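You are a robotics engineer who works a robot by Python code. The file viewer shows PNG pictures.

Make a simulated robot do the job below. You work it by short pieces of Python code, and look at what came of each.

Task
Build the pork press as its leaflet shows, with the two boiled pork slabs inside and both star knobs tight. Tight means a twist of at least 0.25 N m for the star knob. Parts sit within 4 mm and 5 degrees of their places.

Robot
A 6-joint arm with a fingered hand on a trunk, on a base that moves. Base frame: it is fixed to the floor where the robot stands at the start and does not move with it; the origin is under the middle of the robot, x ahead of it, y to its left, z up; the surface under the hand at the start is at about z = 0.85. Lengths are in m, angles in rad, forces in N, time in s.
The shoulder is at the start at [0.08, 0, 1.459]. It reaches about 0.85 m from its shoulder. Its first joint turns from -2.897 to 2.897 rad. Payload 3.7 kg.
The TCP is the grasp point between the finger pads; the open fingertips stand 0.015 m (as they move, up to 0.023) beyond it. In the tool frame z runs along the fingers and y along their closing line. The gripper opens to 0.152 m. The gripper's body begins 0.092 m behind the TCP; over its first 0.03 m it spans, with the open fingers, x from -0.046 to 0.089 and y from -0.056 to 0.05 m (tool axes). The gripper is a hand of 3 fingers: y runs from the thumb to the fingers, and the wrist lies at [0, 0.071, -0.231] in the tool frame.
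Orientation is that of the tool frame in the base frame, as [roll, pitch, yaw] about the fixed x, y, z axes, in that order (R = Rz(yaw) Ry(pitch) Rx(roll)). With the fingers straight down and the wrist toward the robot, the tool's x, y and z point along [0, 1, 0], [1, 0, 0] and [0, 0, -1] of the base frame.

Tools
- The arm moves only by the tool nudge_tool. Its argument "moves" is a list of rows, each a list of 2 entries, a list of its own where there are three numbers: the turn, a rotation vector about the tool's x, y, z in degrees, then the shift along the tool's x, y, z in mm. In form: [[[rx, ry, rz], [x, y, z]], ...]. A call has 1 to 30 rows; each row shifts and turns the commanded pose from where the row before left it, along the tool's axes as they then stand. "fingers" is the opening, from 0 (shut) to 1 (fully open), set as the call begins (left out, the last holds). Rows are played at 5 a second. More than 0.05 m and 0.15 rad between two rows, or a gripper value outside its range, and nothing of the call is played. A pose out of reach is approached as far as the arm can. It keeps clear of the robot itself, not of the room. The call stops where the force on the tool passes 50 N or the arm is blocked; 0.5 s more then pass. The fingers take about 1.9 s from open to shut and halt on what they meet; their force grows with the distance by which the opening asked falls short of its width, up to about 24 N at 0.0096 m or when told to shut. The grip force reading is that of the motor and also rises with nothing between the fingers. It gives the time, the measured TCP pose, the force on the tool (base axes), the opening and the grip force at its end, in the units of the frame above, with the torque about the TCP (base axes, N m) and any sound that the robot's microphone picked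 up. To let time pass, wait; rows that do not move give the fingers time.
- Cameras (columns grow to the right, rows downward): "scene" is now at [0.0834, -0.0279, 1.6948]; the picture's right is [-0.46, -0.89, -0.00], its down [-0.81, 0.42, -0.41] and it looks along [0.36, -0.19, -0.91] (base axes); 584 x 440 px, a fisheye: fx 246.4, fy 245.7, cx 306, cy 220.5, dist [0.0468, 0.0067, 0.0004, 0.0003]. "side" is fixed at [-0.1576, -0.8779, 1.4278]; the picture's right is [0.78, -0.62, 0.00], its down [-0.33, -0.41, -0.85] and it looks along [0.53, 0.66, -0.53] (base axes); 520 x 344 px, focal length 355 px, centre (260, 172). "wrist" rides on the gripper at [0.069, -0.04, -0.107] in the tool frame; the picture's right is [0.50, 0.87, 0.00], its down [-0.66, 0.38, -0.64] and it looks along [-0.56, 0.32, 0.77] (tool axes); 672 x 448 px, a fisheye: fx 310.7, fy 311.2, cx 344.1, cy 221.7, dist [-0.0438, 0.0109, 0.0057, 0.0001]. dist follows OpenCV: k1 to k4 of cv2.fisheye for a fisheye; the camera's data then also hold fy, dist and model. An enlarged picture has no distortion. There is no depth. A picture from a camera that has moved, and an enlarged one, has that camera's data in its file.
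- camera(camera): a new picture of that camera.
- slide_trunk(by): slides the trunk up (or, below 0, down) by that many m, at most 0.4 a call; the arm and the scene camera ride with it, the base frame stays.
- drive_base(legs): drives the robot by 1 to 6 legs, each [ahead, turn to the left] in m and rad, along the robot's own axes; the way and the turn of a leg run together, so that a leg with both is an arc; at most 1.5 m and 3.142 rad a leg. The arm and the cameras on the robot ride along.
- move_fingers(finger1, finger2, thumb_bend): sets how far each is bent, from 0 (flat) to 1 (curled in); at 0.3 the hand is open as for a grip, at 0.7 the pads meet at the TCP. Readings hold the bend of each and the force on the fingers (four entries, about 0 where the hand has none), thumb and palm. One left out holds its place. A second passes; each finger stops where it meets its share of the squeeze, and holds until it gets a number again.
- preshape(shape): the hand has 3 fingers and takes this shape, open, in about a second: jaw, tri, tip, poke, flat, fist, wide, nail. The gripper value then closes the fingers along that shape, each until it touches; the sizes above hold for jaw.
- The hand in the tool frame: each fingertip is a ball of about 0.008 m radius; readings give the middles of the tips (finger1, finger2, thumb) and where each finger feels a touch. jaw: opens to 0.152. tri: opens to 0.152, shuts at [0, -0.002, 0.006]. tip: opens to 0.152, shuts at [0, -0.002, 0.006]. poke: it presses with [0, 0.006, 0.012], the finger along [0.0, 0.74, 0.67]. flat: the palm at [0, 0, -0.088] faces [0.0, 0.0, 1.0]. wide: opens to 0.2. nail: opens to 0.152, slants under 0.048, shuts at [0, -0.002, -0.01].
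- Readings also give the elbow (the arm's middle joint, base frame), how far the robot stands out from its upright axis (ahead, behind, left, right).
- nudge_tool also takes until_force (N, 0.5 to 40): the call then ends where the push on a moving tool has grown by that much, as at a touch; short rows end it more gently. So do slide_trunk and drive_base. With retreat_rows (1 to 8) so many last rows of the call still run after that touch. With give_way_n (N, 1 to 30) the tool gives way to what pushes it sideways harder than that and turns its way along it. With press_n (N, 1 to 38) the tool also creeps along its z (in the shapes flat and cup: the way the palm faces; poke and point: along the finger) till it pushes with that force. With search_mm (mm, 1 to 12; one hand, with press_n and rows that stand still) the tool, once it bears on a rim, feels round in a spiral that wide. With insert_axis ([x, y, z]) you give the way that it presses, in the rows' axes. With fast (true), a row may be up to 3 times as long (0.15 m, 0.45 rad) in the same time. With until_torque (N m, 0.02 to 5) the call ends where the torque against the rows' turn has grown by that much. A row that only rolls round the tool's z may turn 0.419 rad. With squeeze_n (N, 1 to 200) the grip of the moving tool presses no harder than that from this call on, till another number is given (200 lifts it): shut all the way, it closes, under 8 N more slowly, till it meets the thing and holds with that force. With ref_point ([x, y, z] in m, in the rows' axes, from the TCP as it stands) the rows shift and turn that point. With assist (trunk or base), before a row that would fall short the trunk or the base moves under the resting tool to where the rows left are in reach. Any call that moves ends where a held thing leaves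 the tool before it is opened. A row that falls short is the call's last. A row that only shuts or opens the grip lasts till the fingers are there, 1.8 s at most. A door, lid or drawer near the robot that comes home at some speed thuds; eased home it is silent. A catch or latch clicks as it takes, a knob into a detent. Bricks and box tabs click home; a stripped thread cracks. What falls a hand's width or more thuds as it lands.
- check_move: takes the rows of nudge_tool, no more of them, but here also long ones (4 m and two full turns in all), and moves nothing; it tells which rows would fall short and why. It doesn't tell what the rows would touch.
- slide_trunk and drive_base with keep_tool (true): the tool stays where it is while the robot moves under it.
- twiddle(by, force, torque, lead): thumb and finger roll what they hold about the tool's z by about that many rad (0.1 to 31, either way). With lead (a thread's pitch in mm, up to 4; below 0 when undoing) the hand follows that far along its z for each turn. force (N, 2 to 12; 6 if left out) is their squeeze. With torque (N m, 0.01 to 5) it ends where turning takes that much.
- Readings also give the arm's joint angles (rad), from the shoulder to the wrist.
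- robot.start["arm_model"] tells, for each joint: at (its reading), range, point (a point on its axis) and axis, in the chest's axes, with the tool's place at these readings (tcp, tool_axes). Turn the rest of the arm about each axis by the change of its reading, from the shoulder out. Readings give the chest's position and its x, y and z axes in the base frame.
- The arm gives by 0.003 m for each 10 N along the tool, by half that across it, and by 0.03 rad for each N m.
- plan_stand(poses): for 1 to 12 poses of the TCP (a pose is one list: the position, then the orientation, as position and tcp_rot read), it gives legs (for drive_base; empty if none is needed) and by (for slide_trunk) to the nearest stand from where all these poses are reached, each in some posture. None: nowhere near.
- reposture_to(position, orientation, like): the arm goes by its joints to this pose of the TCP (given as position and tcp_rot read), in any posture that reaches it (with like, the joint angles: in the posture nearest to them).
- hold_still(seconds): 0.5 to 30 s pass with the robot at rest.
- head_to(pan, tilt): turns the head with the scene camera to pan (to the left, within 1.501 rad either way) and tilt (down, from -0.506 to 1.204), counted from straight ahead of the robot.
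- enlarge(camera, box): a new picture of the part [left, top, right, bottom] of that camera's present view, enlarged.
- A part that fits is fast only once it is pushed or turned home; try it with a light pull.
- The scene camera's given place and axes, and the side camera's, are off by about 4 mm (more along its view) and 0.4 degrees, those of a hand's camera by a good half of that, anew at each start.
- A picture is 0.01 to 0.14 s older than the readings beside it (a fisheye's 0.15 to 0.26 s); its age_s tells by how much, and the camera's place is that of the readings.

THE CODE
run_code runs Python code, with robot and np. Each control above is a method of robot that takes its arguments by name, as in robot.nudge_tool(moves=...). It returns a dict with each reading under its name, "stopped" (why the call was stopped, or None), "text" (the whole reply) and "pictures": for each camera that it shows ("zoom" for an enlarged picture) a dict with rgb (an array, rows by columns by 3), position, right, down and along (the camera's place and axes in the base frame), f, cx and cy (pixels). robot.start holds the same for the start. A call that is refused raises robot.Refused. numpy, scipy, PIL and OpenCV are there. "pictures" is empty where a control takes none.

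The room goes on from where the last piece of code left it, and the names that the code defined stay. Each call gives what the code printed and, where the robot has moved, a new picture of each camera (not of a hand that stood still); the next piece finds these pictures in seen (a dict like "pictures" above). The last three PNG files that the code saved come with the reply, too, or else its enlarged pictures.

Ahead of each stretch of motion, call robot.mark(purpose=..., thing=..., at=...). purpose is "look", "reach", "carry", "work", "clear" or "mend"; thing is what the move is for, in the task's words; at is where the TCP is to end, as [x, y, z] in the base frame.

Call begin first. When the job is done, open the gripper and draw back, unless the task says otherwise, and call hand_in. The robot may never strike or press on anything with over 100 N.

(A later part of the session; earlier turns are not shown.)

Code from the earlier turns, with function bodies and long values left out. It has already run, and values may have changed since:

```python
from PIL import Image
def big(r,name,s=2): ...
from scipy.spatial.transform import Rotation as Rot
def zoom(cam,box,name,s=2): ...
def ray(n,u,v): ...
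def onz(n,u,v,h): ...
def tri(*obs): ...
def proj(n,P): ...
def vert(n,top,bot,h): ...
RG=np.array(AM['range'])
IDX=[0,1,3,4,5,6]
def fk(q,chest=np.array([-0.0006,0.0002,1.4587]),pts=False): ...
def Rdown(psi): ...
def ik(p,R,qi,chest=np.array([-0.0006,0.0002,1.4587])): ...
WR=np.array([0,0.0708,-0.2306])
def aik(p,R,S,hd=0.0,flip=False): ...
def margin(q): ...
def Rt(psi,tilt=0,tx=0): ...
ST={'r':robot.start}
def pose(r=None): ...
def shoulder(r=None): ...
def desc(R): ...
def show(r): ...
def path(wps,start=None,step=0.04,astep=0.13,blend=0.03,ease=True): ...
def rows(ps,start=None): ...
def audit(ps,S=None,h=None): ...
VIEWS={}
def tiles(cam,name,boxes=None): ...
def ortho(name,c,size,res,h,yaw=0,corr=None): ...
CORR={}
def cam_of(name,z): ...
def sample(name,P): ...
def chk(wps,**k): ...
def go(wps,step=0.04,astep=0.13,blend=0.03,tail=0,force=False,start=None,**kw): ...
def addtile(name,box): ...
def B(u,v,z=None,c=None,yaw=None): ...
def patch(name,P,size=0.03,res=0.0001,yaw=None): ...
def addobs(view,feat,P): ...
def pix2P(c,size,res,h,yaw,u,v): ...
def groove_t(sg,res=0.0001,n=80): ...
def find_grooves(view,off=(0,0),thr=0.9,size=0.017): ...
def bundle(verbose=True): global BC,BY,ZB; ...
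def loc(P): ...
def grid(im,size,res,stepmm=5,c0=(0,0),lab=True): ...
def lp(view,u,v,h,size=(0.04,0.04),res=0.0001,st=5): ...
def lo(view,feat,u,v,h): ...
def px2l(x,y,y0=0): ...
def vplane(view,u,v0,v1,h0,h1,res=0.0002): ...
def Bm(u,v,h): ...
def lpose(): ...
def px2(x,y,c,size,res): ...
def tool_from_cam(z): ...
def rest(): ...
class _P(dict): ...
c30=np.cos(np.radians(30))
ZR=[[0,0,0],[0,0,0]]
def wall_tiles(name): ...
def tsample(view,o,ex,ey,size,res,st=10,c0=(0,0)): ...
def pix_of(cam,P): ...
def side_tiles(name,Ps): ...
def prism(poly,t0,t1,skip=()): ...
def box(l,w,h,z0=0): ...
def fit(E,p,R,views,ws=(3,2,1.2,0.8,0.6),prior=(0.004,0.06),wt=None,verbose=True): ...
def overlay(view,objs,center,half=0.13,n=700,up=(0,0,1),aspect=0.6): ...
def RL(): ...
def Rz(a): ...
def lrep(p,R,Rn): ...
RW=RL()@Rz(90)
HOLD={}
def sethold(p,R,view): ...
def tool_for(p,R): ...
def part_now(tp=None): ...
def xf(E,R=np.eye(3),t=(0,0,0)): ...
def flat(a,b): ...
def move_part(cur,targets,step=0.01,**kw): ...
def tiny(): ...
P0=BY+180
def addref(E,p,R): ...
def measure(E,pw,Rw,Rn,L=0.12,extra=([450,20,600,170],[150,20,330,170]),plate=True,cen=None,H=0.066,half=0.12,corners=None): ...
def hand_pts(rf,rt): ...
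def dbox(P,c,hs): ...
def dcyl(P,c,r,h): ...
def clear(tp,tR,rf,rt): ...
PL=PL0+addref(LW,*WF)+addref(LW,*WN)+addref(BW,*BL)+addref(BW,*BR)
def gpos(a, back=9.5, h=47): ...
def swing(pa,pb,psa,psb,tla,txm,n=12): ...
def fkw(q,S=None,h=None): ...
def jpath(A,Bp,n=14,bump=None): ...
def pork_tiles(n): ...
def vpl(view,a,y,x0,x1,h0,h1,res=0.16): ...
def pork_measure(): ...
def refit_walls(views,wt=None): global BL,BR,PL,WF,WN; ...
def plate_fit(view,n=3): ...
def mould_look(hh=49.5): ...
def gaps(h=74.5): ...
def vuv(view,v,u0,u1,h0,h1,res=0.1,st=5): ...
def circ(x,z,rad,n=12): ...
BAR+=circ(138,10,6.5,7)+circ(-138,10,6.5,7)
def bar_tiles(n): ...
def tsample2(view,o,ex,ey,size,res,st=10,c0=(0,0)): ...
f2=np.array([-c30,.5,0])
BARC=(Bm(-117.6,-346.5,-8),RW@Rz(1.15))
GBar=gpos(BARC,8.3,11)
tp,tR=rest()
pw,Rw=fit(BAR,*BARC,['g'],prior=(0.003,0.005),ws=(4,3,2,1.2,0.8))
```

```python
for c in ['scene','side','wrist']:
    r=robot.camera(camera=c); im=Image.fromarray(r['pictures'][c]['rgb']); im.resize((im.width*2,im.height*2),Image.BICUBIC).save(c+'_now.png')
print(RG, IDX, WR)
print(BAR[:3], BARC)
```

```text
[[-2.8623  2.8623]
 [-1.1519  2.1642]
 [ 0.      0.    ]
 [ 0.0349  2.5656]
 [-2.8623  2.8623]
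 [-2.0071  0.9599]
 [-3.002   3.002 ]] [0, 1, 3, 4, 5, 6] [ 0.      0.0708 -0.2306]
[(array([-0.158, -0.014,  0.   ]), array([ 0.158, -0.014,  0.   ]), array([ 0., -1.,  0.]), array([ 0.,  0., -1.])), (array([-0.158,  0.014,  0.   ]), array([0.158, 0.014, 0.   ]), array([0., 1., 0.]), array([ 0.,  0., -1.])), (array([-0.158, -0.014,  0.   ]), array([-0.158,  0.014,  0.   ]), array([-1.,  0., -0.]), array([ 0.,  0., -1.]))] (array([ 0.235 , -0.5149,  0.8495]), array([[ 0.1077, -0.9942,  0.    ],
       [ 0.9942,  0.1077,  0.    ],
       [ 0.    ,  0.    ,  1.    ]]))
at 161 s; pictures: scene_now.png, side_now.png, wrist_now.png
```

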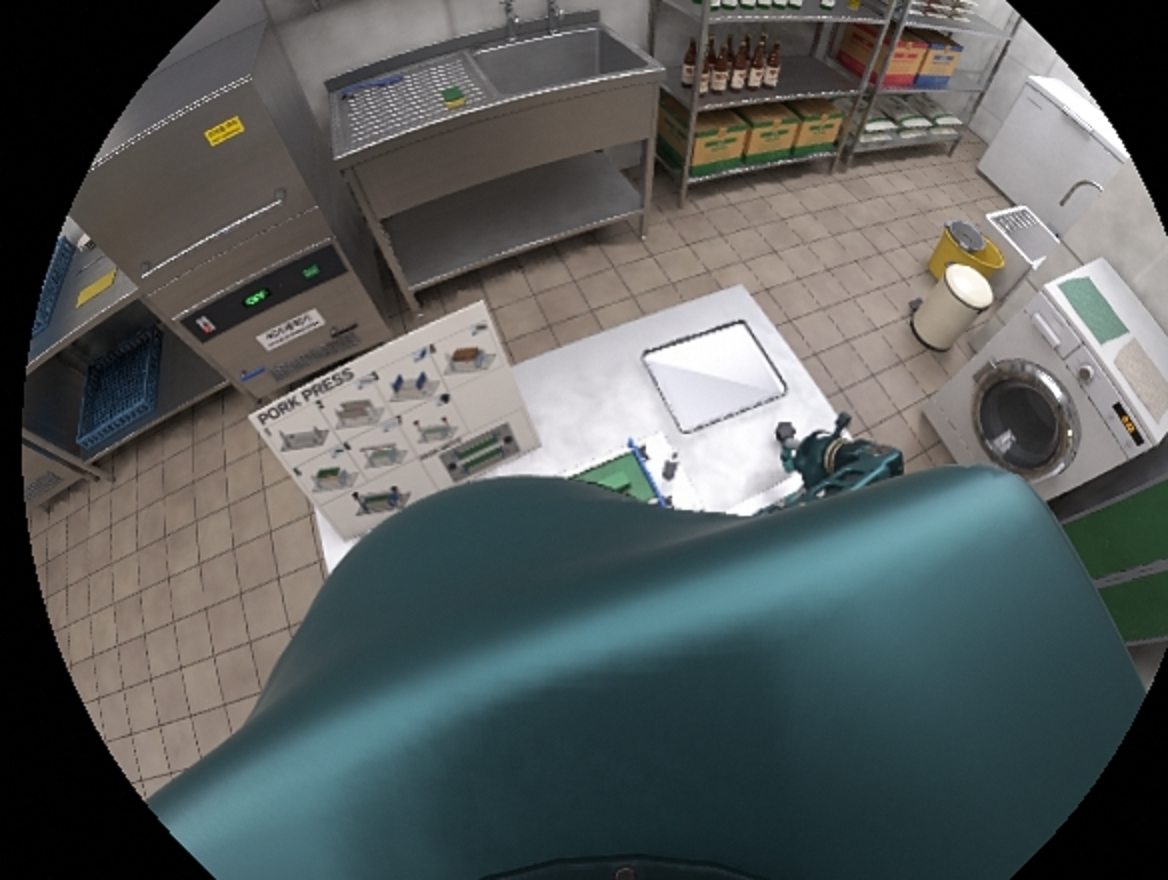

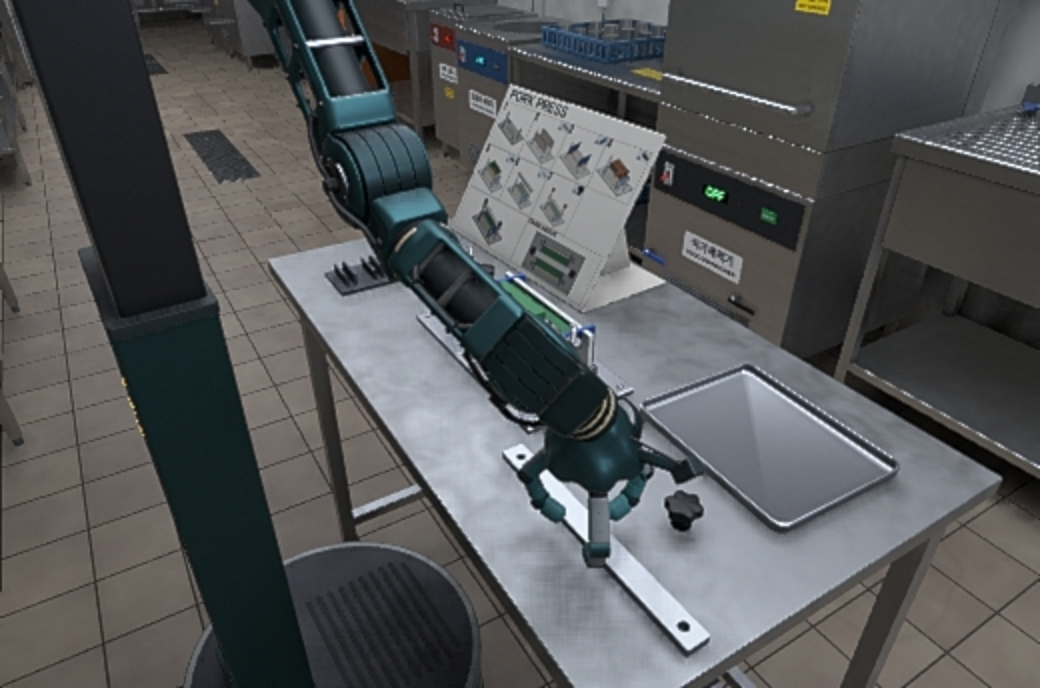

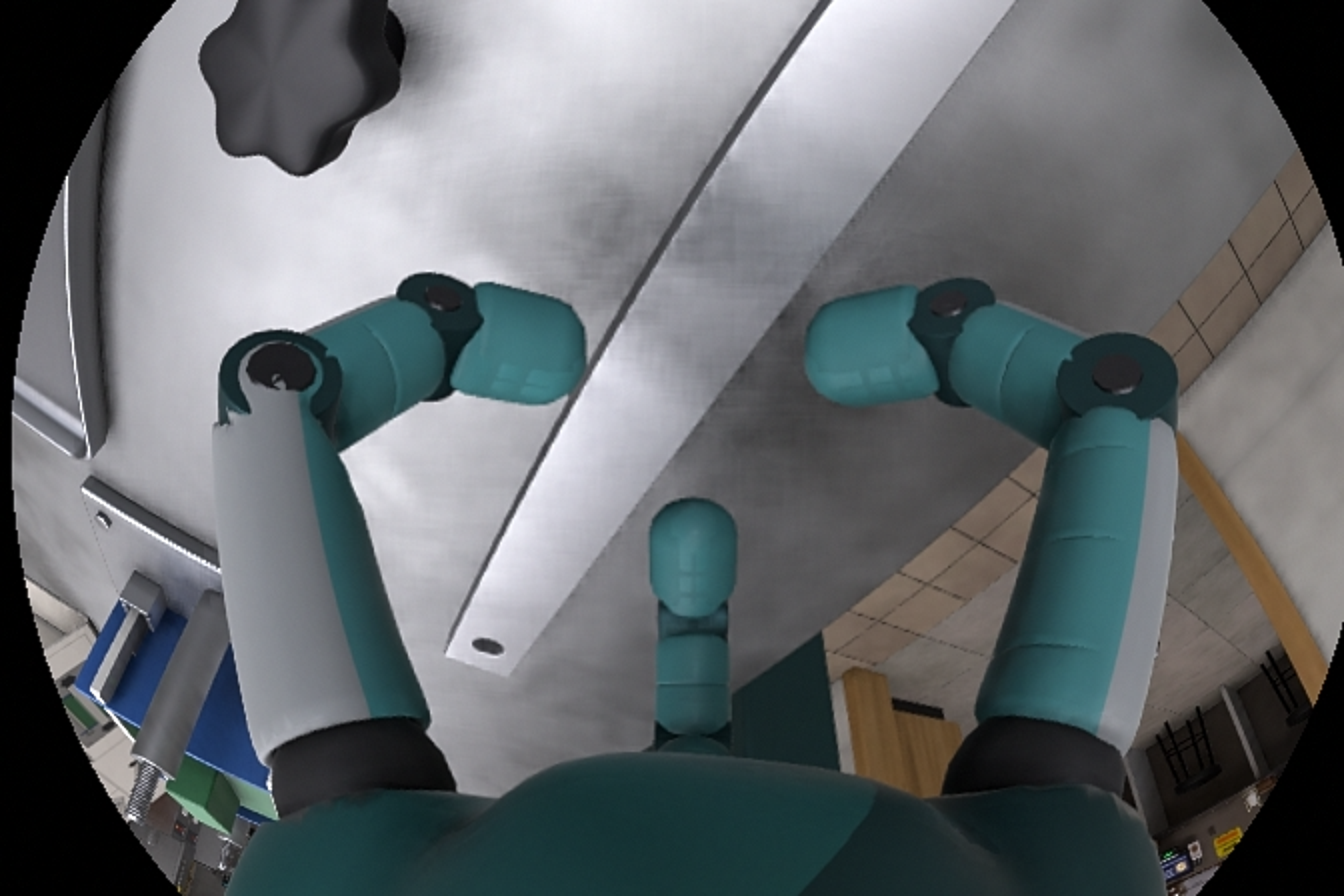

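```python
rest()
bar_tiles('b1'); addtile('b1',[80,0,220,100])
a=tsample('b1',[0,0,9.5],[1,0,0],[0,-1,0],(120,70),0.12,10)
Image.fromarray(a).save('a.png')
z=zoom('side',[250,210,370,300],'s',2)
```

```text
rest local [-125.6 -347.6   11.4] dpsi 0.94 tilt [ 0.12 -0.15 -0.  ]
b1 7 tiles 5.1s
s (344, 520, 3) 1358.3 68.9 -145.2
at 161 s; pictures: a.png, s.png
```

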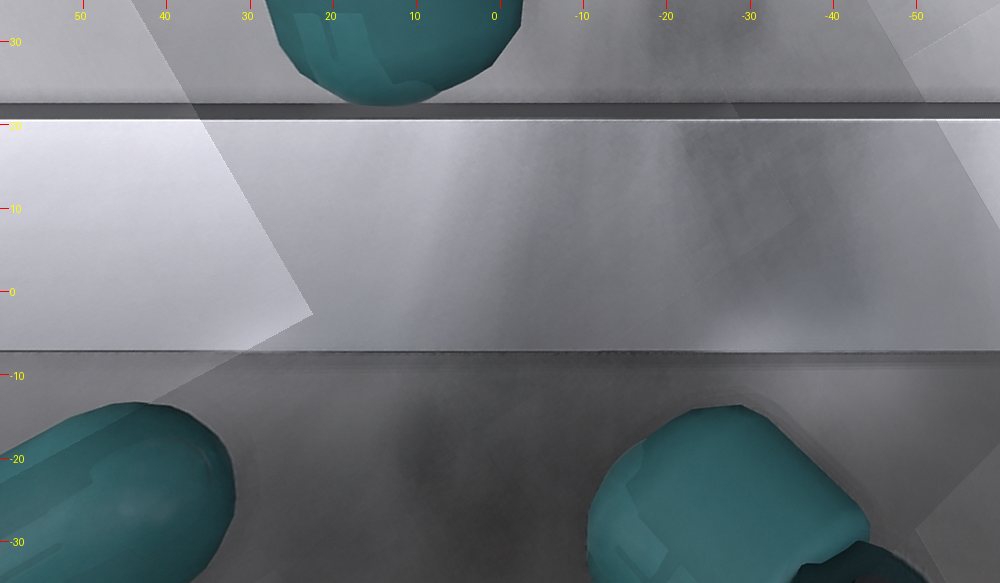

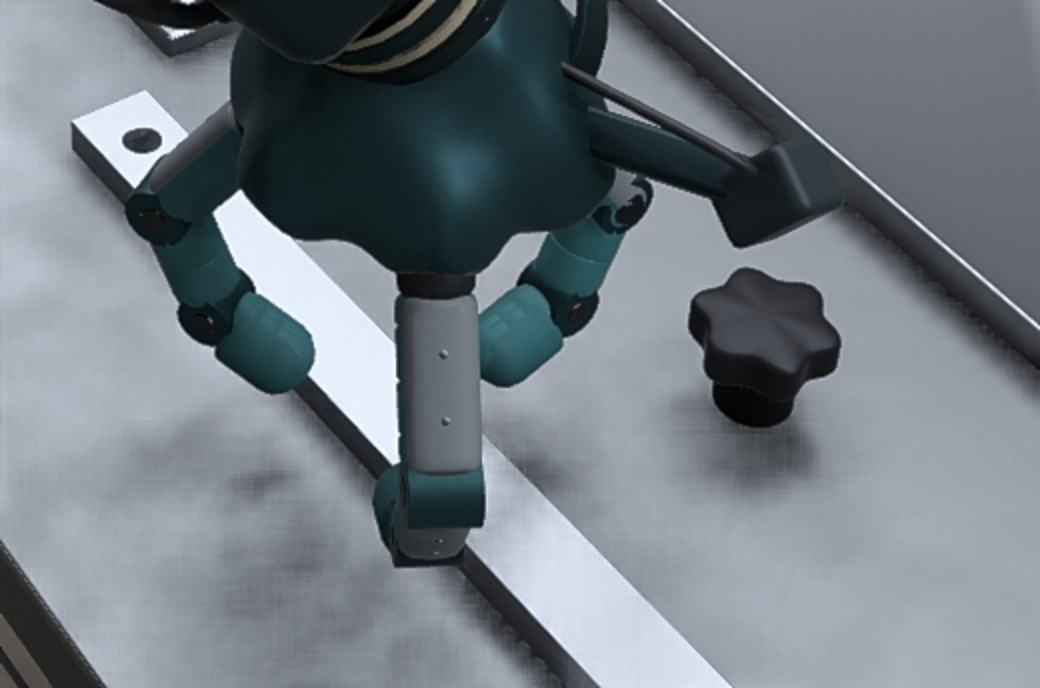

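```python
robot.mark(purpose='reach',thing='bar',at=Bm(-126.5,-345.5,-6).tolist())
r=show(robot.nudge_tool(moves=[[[0,0,0],[-0.6,0.35,1.0]]]*4+[[[0,0,0],[0,0,1.5]]]*10,until_force=2.5))
rest(); bar_tiles('b2')
a=tsample('b2',[0,0,-8],[1,0,0],[0,-1,0],(120,70),0.12,10)
Image.fromarray(a).save('a.png')
z=zoom('side',[250,210,370,300],'s',2)
```

```text
t 164.6 stop stopped in row 14: the force on the tool changed by as much as was asked; the commanded pose now lies on the row's line, as far along as the tool got p [ 0.2286 -0.5117  0.8497] psi 173.51 tilt [ 0.15 -0.06 -0.  ] F [0.6, -0.4, 0.0] T [0.01, 0.04, -0.01] gap 0.0493 grip 0.1
   q [1.517, 0.609, 0.0, 0.637, 0.738, -1.272, 1.417] chest [0.0901, -0.037, 1.4573] ff [0.1, 0.4, 0.0, 0.0, 0.0, 0.1] tips [[0.0292, 0.0174, -0.009], [-0.0293, 0.017, -0.0089], [-0.0011, -0.0325, -0.0082]]
   rest local [-127.2 -345.1   -7.6] dpsi 0.93 tilt [ 0.22 -0.11 -0.  ]
b2 7 tiles 18.1s
s (344, 520, 3) 1358.3 68.9 -145.2
at 165 s; pictures: scene, wrist, side, a.png, s.png
```

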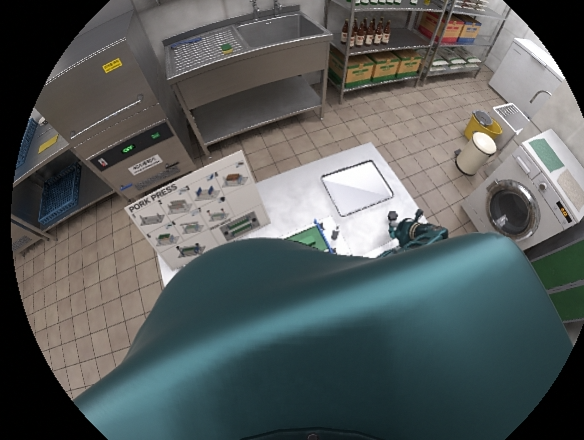

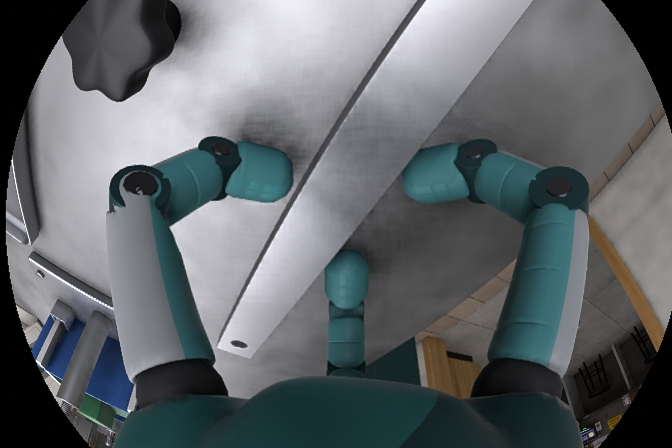

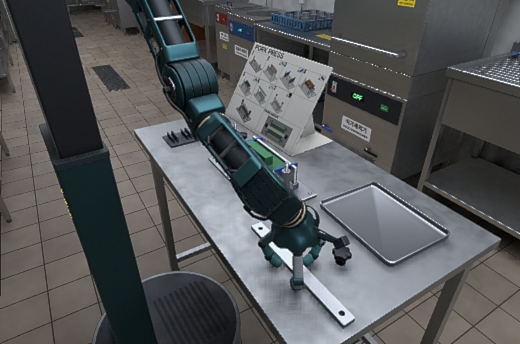

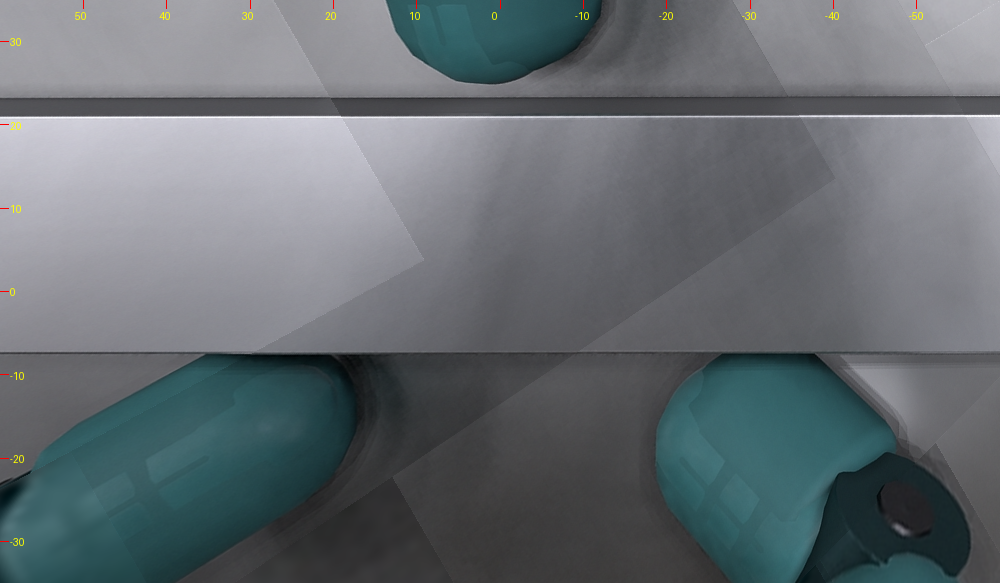

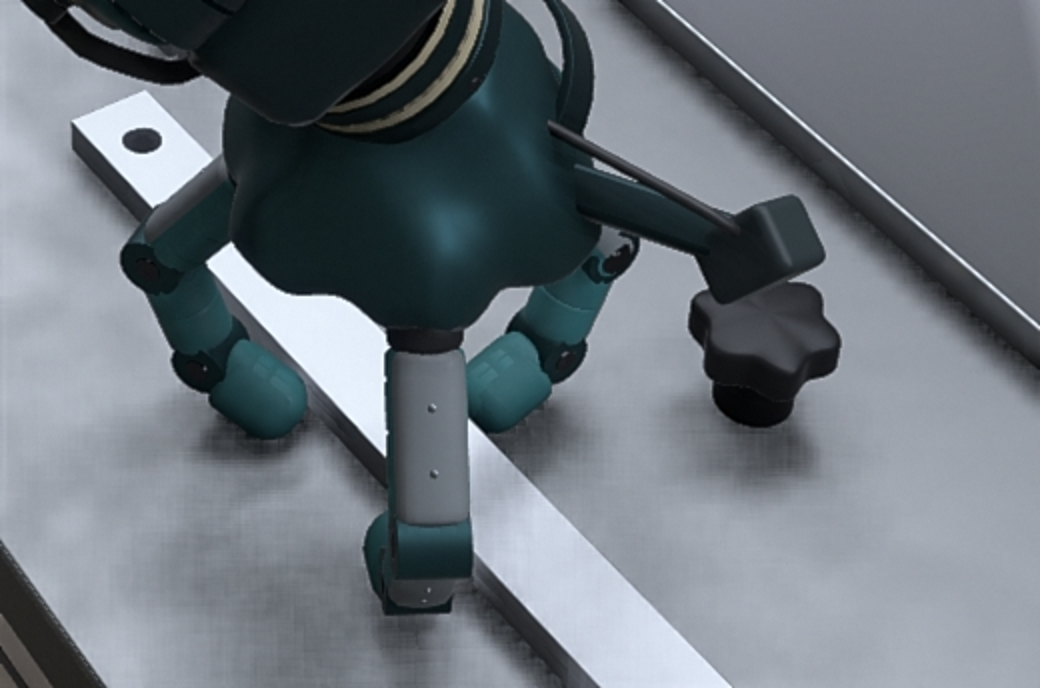

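```python
robot.mark(purpose='reach',thing='bar',at=Bm(-127,-345,-7).tolist())
r=show(robot.nudge_tool(moves=[ZR]*2,fingers=0,squeeze_n=6,press_n=3))
r=show(robot.nudge_tool(moves=[ZR]*3,fingers=0,squeeze_n=22))
rest(); bar_tiles('b3')
a=tsample('b3',[0,0,-8],[1,0,0],[0,-1,0],(120,70),0.12,10)
Image.fromarray(a).save('a.png')
z=zoom('side',[250,210,370,300],'s',2)
```

```text
t 167.1 stop None p [ 0.2262 -0.5119  0.8494] psi 173.69 tilt [ 0.26 -0.17 -0.  ] F [0.2, 0.4, 2.6] T [0.02, 0.0, 0.06] gap 0.037 grip 5.8
   q [1.518, 0.616, 0.0, 0.613, 0.742, -1.264, 1.403] chest [0.09, -0.0367, 1.4573] ff [0.0, 7.1, 0.0, 0.1, 7.8, 0.1] tips [[0.0179, 0.01, -0.0132], [-0.0149, 0.0091, -0.0104], [-0.0003, -0.0318, -0.0103]]
t 168.2 stop None p [ 0.2271 -0.5111  0.8475] psi 173.57 tilt [ 0.26 -0.06 -0.  ] F [-1.5, 0.5, 3.7] T [0.01, -0.07, 0.03] gap 0.0344 grip 22.0
   q [1.52, 0.616, 0.0, 0.611, 0.744, -1.262, 1.401] chest [0.0897, -0.0366, 1.4566] ff [9.2, 17.9, 0.0, 0.0, 30.7, 0.0] tips [[0.0133, 0.0077, -0.0142], [-0.0123, 0.0069, -0.0106], [0.0009, -0.0334, -0.0105]]
   rest local [-127.1 -344.7  -10.3] dpsi 0.88 tilt [ 0.28 -0.09 -0.  ]
b3 7 tiles 17.9s
s (344, 520, 3) 1358.3 68.9 -145.2
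at 168 s; pictures: scene, wrist, side, a.png, s.png
```

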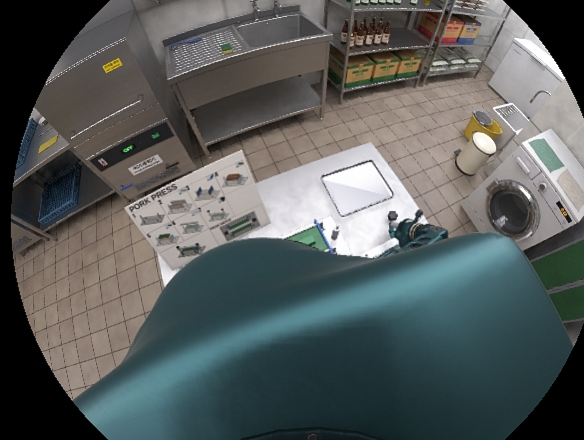

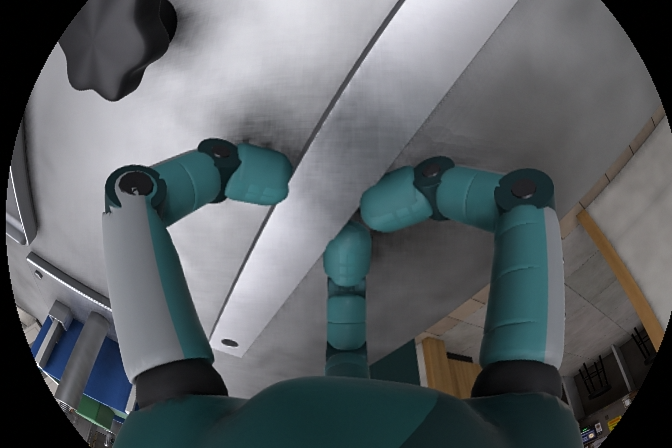

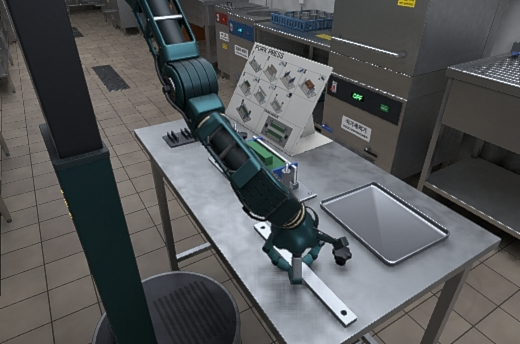

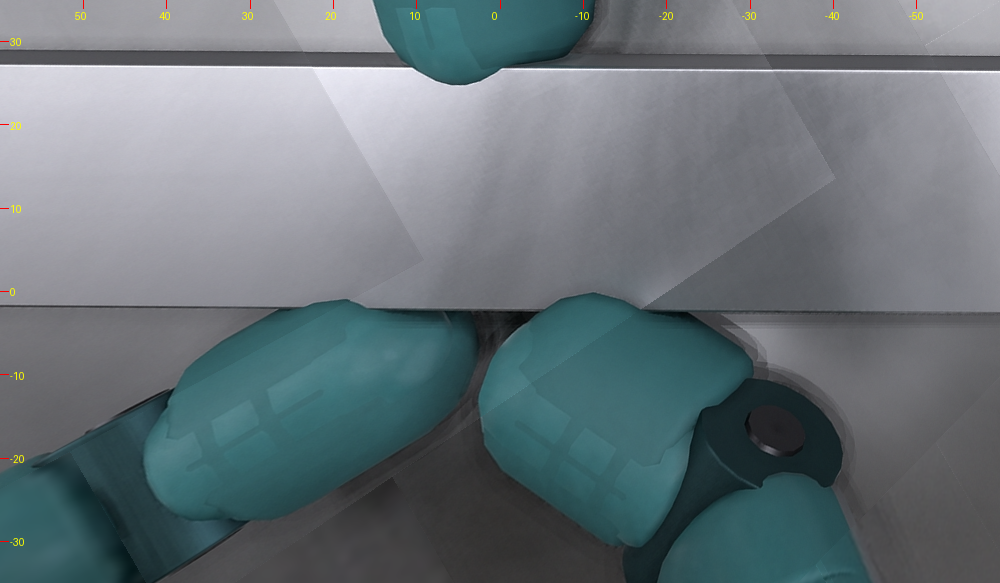

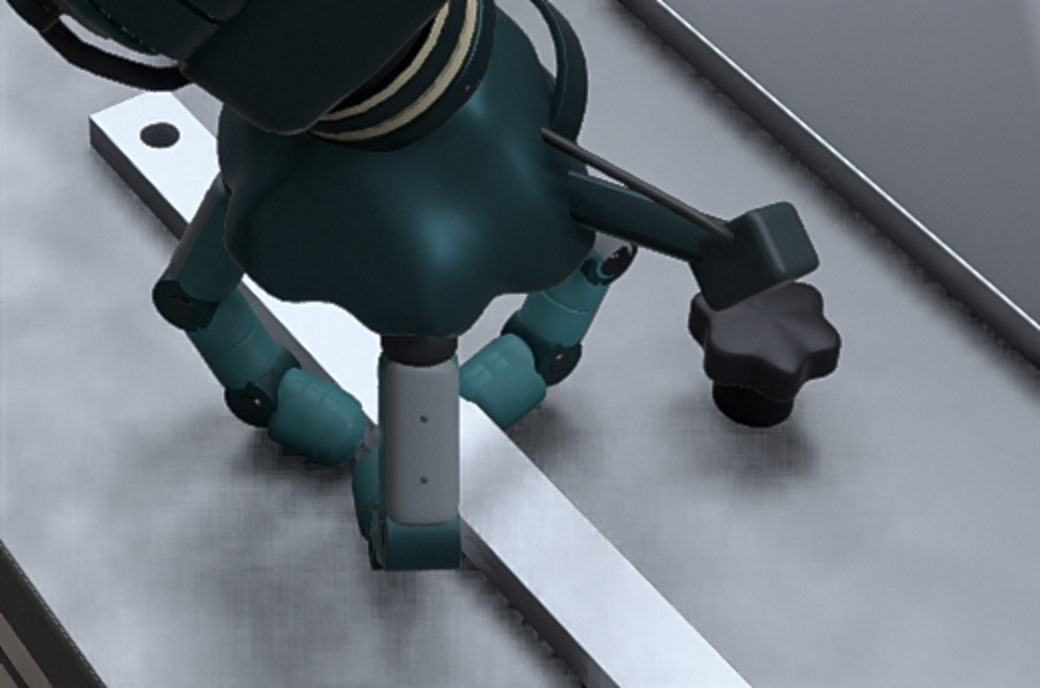

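```python
robot.mark(purpose='carry',thing='bar',at=Bm(-127,-345,16).tolist())
r=show(robot.nudge_tool(moves=[[[0,0,0],[0,0,-d]] for d in (2,3,4,6,6,5)]+[ZR]*2))
rest(); bar_tiles('b4')
z=zoom('side',[240,200,380,330],'s',2)
side_tiles('b4s',[Bm(-118,-345+s*165,h) for s in (1,-1) for h in (-10,40)])
```

```text
t 170.3 stop None p [ 0.2267 -0.512   0.8714] psi 173.51 tilt [ 0.03 -0.17 -0.  ] F [-0.6, -1.0, -2.5] T [0.02, 0.05, -0.03] gap 0.0337 grip 22.0
   q [1.518, 0.553, 0.0, 0.834, 0.714, -1.379, 1.513] chest [0.0907, -0.0371, 1.4579] ff [8.8, 16.7, 0.0, 0.0, 25.4, 0.1] tips [[0.012, 0.007, -0.0139], [-0.0109, 0.0068, -0.0099], [0.0009, -0.0334, -0.0105]]
   rest local [-127.6 -345.3   15.7] dpsi 0.82 tilt [ 0.07 -0.15 -0.  ]
b4 7 tiles 14.4s
s (344, 520, 3) 940.3 127.7 -74.1
Traceback (most recent call last):
  File "code105", line 5, in <module>
    side_tiles('b4s',[Bm(-118,-345+s*165,h) for s in (1,-1) for h in (-10,40)])
    ~~~~~~~~~~^^^^^^^^^^^^^^^^^^^^^^^^^^^^^^^^^^^^^^^^^^^^^^^^^^^^^^^^^^^^^^^^^
  File "code30", line 12, in side_tiles
    tiles('side',name,[[x0+76*i,y0+50*j,x0+76*i+86,y0+50*j+57] for i in range(nx) for j in range(ny)])
    ~~~~~^^^^^^^^^^^^^^^^^^^^^^^^^^^^^^^^^^^^^^^^^^^^^^^^^^^^^^^^^^^^^^^^^^^^^^^^^^^^^^^^^^^^^^^^^^^^^
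  File "code14", line 11, in tiles
    z=dict(robot.enlarge(camera=cam,box=b)['pictures']['zoom']); z['s']=1; L.append(z)
           ~~~~~~~~~~~~~^^^^^^^^^^^^^^^^^^
Refused: 351 is not a number from 0 to 344
at 170 s; pictures: scene, wrist, side, s.png
```

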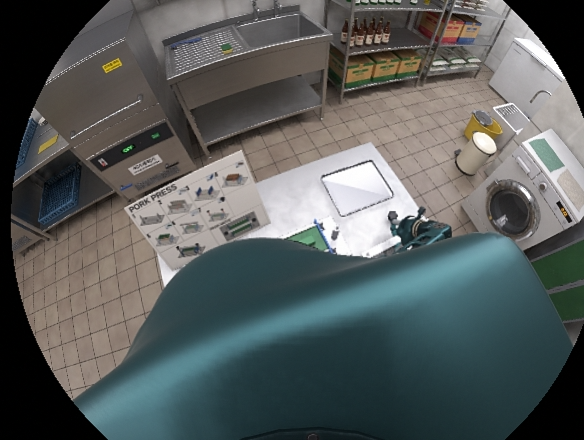

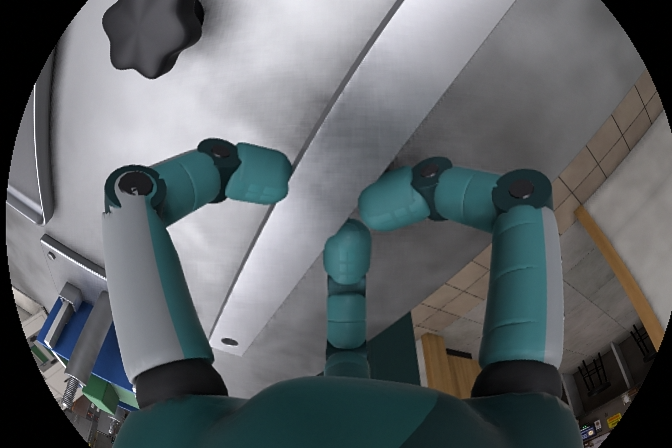

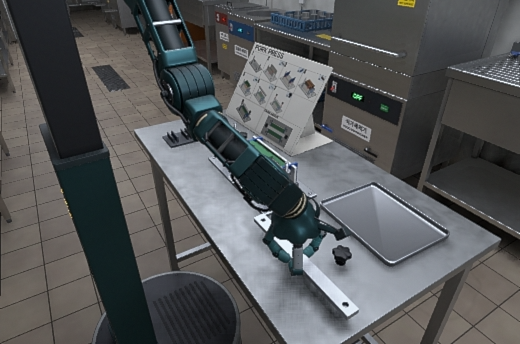

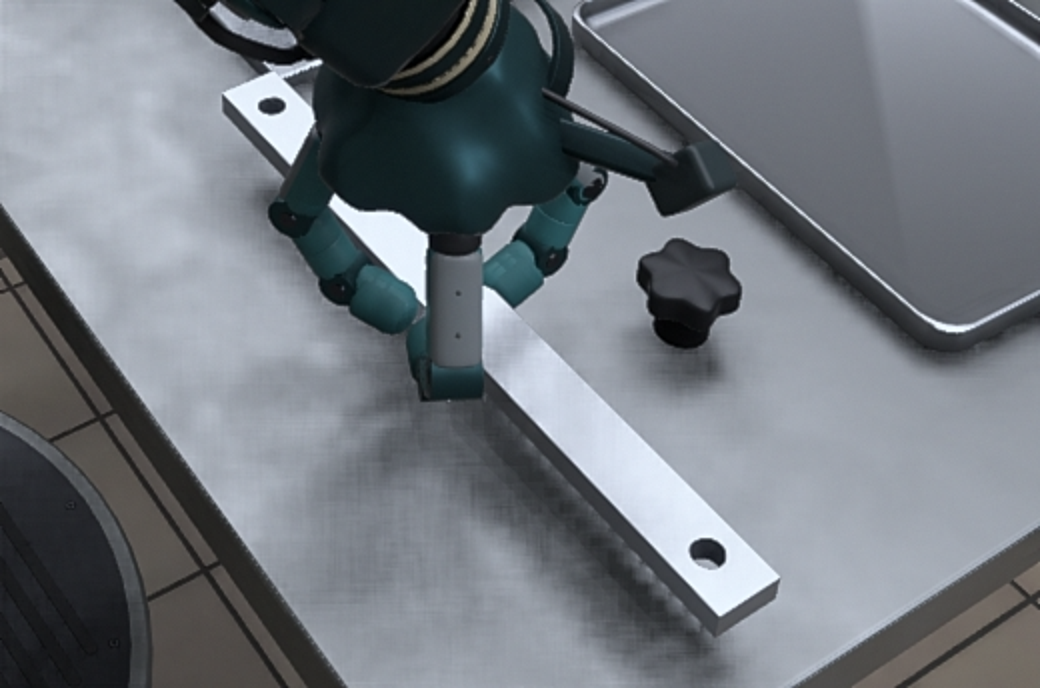

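```python
tiles('side','b4s',[[x,y,x+86,y+57] for x,y in ((245,205),(270,245),(300,275))])
tp,tR=ST['rest']
pw=tp+tR@np.array([0,-0.013,0.0]); Rw=BARC[1]
a=(pw,Rw)
for i in range(2): a=fit(BAR,*a,['b4s'],ws=(6,4,2,1.2,0.8),prior=(0.003,0.02))
lrep(*a,RW)
a=fit(BAR,*a,['b4','b4s'],ws=(4,3,2,1.2,0.8,0.6),prior=(0.004,0.05)); lrep(*a,RW); sethold(*a,'b4')
b=fit(BAR,*a,['b4'],ws=(2,1.2,0.8,0.6),prior=(0.004,0.05)); lrep(*b,RW); sethold(*b,'b4')
ob=[(BAR,*b)]
Image.fromarray(np.vstack([overlay('b4',ob,a[0],0.2,1000,up=(-1,0,0),aspect=0.4),overlay('b4s',ob,a[0],0.15,1000,aspect=0.9)])).save('o.png')
```

```text
b4s 3 tiles 3.0s
   fit {'b4s': (134, 0.1)}
   fit {'b4s': (134, 0.11)}
   part local [-114.  -350.    17.6] rot about u,v,z [-0.23  0.5   0.46]
   fit {'b4': (141, 0.03), 'b4s': (89, 0.25)}
   part local [-113.1 -345.2   17.3] rot about u,v,z [ 0.14 -3.79  0.44]
   in hand [  0.1 -14.5  -1.6] [   0.6 -179.9   -5.8]
   fit {'b4': (141, 0.01)}
   part local [-113.1 -345.    17.4] rot about u,v,z [ 0.06 -3.91  0.46]
   in hand [ -0.1 -14.5  -1.7] [   0.6 -179.8   -6. ]
at 170 s; pictures: o.png
```

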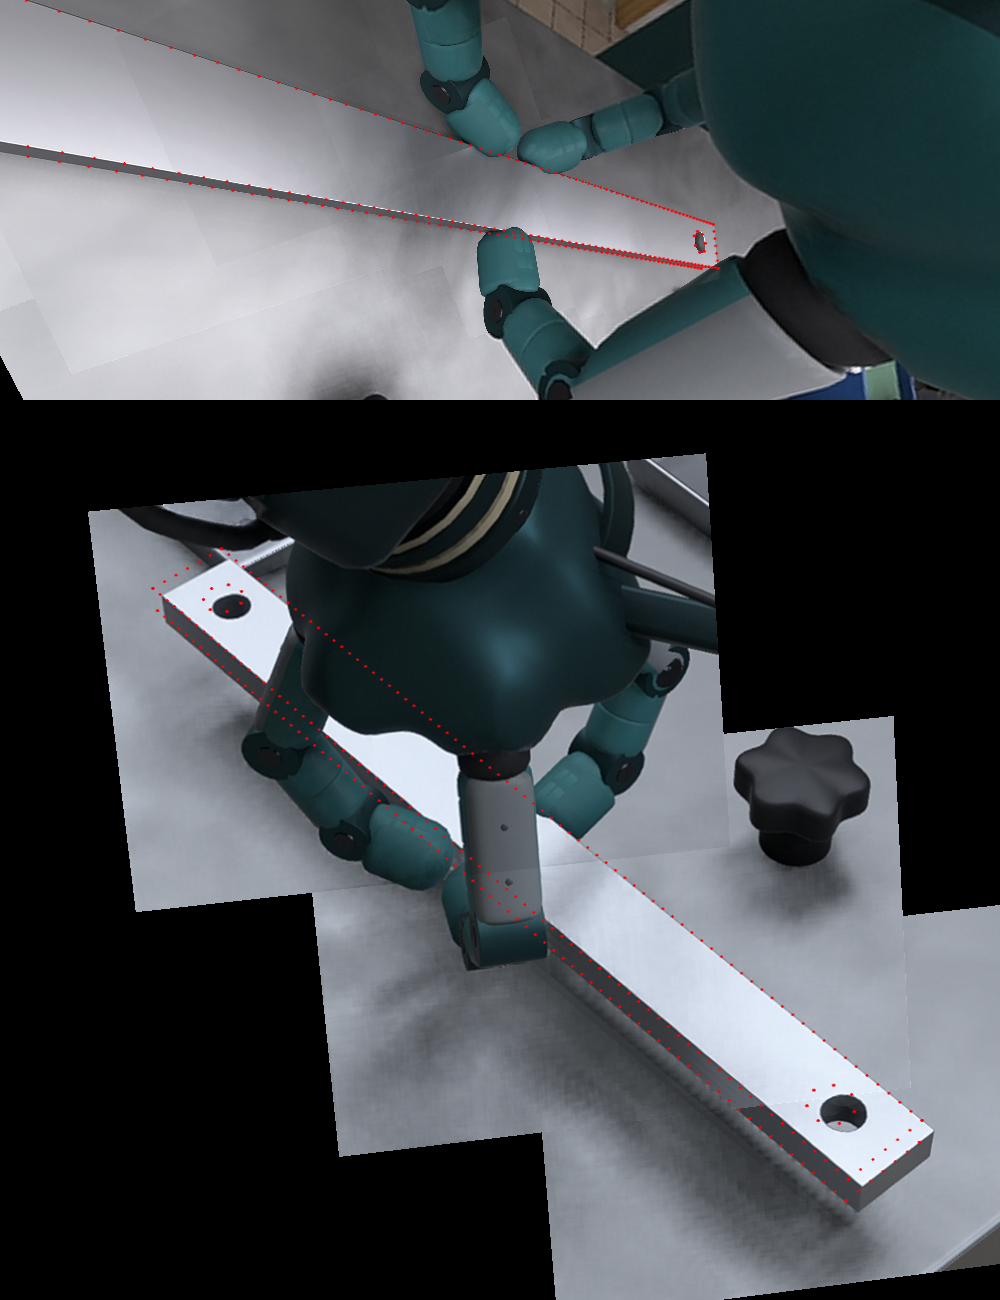

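```python
Rb=Rz(np.radians(0.46))@RW if False else Rot.from_rotvec([0,0,np.radians(0.46)]).as_matrix()@RW
sethold(b[0],Rb,'b4')
tg=[tool_for(Bm(*x),RW) for x in [(-113,-335,65),(-88,-215,135),(-22,-45,138),(0,0,124)]]
audit(path(tg,start=ST['rest'],step=0.028))
robot.mark(purpose='carry',thing='bar',at=tool_for(Bm(0,0,88),RW)[0].tolist())
r=go(tg,start=ST['rest'],step=0.026,blend=0.03,tail=1)
rest()
```

```text
in hand [ -0.1 -14.5  -1.7] [   0.6 -179.8    0.1]
[ 0.226 -0.51   0.886] 173 [ 1.52  0.53  0.93  0.7  -1.43  1.56] 0.54
[ 0.227 -0.501  0.91 ] 173 [ 1.51  0.48  1.11  0.7  -1.53  1.65] 0.48
[ 0.232 -0.487  0.929] 173 [ 1.51  0.42  1.28  0.7  -1.61  1.73] 0.40
[ 0.239 -0.466  0.943] 173 [ 1.49  0.35  1.44  0.7  -1.67  1.8 ] 0.34
[ 0.247 -0.444  0.956] 173 [ 1.47  0.29  1.58  0.7  -1.72  1.87] 0.29
[ 0.254 -0.423  0.969] 173 [ 1.45  0.24  1.71  0.71 -1.76  1.94] 0.24
[ 0.262 -0.401  0.981] 173 [ 1.42  0.19  1.83  0.71 -1.8   2.  ] 0.20
[ 0.272 -0.378  0.989] 173 [ 1.39  0.14  1.93  0.71 -1.82  2.06] 0.19
[ 0.284 -0.355  0.991] 173 [ 1.35  0.08  2.02  0.7  -1.82  2.11] 0.19
[ 0.296 -0.332  0.992] 173 [ 1.29  0.02  2.09  0.68 -1.8   2.15] 0.21
[ 0.309 -0.309  0.992] 173 [ 1.23 -0.03  2.15  0.66 -1.77  2.2 ] 0.24
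[ 0.322 -0.285  0.993] 173 [ 1.15 -0.08  2.21  0.63 -1.74  2.26] 0.27
[ 0.334 -0.262  0.993] 173 [ 1.07 -0.13  2.26  0.59 -1.7   2.32] 0.30
[ 0.347 -0.239  0.993] 173 [ 0.97 -0.18  2.3   0.55 -1.65  2.39] 0.26
[ 0.361 -0.217  0.99 ] 173 [ 0.86 -0.22  2.32  0.49 -1.58  2.46] 0.24
[ 0.374 -0.195  0.983] 173 [ 0.74 -0.25  2.32  0.43 -1.51  2.54] 0.24
[ 0.381 -0.185  0.98 ] 173 [ 0.67 -0.26  2.32  0.4  -1.47  2.59] 0.25
t 174.6 stop None p [ 0.3823 -0.1802  0.9788] psi 173.51 tilt [ 0.03 -0.17 -0.  ] F [0.2, -0.3, -2.6] T [0.01, 0.07, 0.01] gap 0.0333 grip 21.8
   q [0.658, -0.272, 0.0, 2.323, 0.391, -1.463, 2.59] chest [0.0907, -0.0366, 1.4579] ff [7.8, 16.5, 0.0, 0.0, 24.4, 0.0] tips [[0.0135, 0.0072, -0.014], [-0.0109, 0.0068, -0.0099], [0.0009, -0.0334, -0.0105]]
   err mm [ 0.9  4.3 -1. ] deg [0.03 0.04 0.48] rows 19
   rest local [-16.    3.3 121.8] dpsi 0.80 tilt [ 0.13 -0.11 -0.  ]
at 175 s; pictures: scene, wrist, side
```

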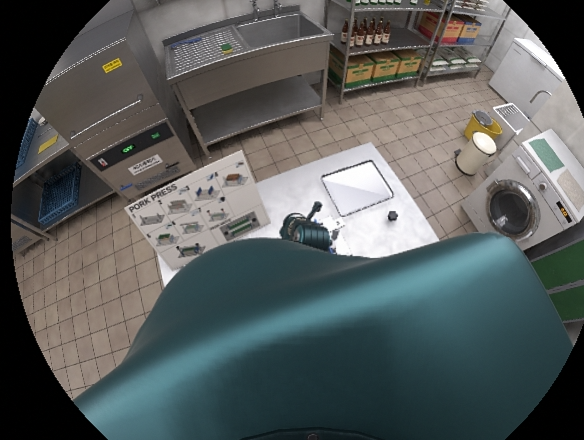

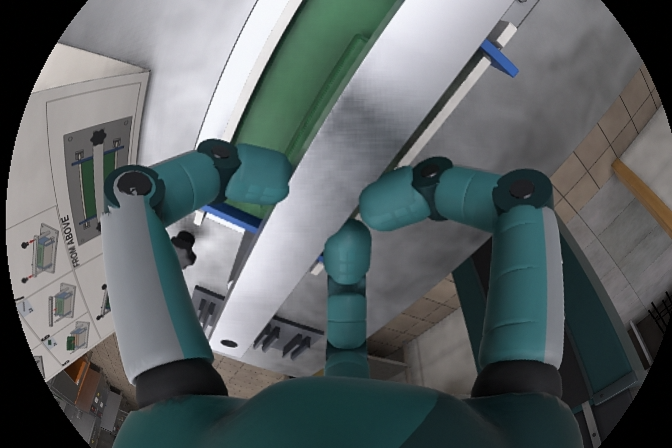

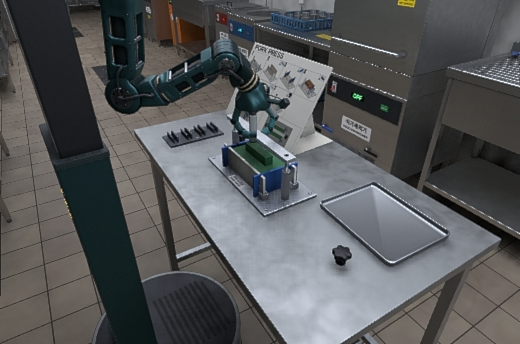

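```python
def meas_bar(n):
    bar_tiles(n); addtile(n,[440,0,570,100]); addtile(n,[150,170,290,310]); CORR.pop('@'+n,None)
    side_tiles(n+'s',[Bm(u,v,h) for u in (-70,70) for v in (-175,175) for h in (0,135)])
    a=part_now(ST['rest'])
    a=fit(BAR,*a,[n],ws=(3,2,1.2,0.8,0.6),prior=(0.004,0.05)); lrep(*a,RW); sethold(*a,n)
    c0,Rc0=cam_of(n,VIEWS[n]['tiles'][0]); plate_fit(n); c1,Rc1=cam_of(n,VIEWS[n]['tiles'][0]); D=Rc1@Rc0.T; a=(c1+D@(a[0]-c0),D@a[1]); lrep(*a,RW)
    s=a
    for i in range(2): s=fit(BAR,*s,[n+'s'],ws=(4,3,2,1.2,0.8,0.6),prior=(0.003,0.05))
    lrep(*s,RW)
    c=fit(BAR,*s,[n,n+'s'],ws=(3,2,1.2,0.8,0.6),prior=(0.004,0.05)); lrep(*c,RW)
    return a,s,c
a,s,c=meas_bar('b5')
STUD=[]
for sg in (1,-1):
    for h in (87,112):
        P=[np.array([sg*0.138+(0.005 if h==112 else 0.011)*np.cos(t),(0.005 if h==112 else 0.011)*np.sin(t),h/1000]) for t in np.linspace(0,2*np.pi,13)]
        STUD+=[flat(x,y) for x,y in zip(P[:-1],P[1:])]
ob=[(BAR,*c),(STUD,Bm(0,0,0),RW)]
Image.fromarray(overlay('b5s',ob,Bm(0,0,90),0.13,1200,aspect=0.8)).save('o.png')
Image.fromarray(overlay('b5',ob+[(PL,Bm(0,0,0),RL())],Bm(0,30,100),0.25,1200,up=(-1,0,0),aspect=0.6)).save('a.png')
```

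```text
b5 7 tiles 14.1s
b5s 6 tiles 4.2s
   fit {'b5': (139, 0.02)}
   part local [ -1.4   3.5 123.7] rot about u,v,z [ 0.61 -4.99  0.31]
   in hand [  0.  -14.6  -1.8] [ -0.8 179.4   7.6]
   fit {'b5': (325, 0.16)}
   part local [-0.8 -0.1  2.5] rot about u,v,z [ 0.03 -0.4  -0.12]
   part local [  0.2   3.7 121.2] rot about u,v,z [ 0.59 -4.59  0.43]
   fit {'b5s': (87, 0.05)}
   fit {'b5s': (87, 0.05)}
   part local [  0.3   3.8 121.5] rot about u,v,z [ 0.71 -2.36  0.6 ]
   fit {'b5': (139, 0.0), 'b5s': (106, 0.14)}
   part local [  0.3   3.7 121.2] rot about u,v,z [ 0.58 -4.8   0.44]
at 175 s; pictures: o.png, a.png
```

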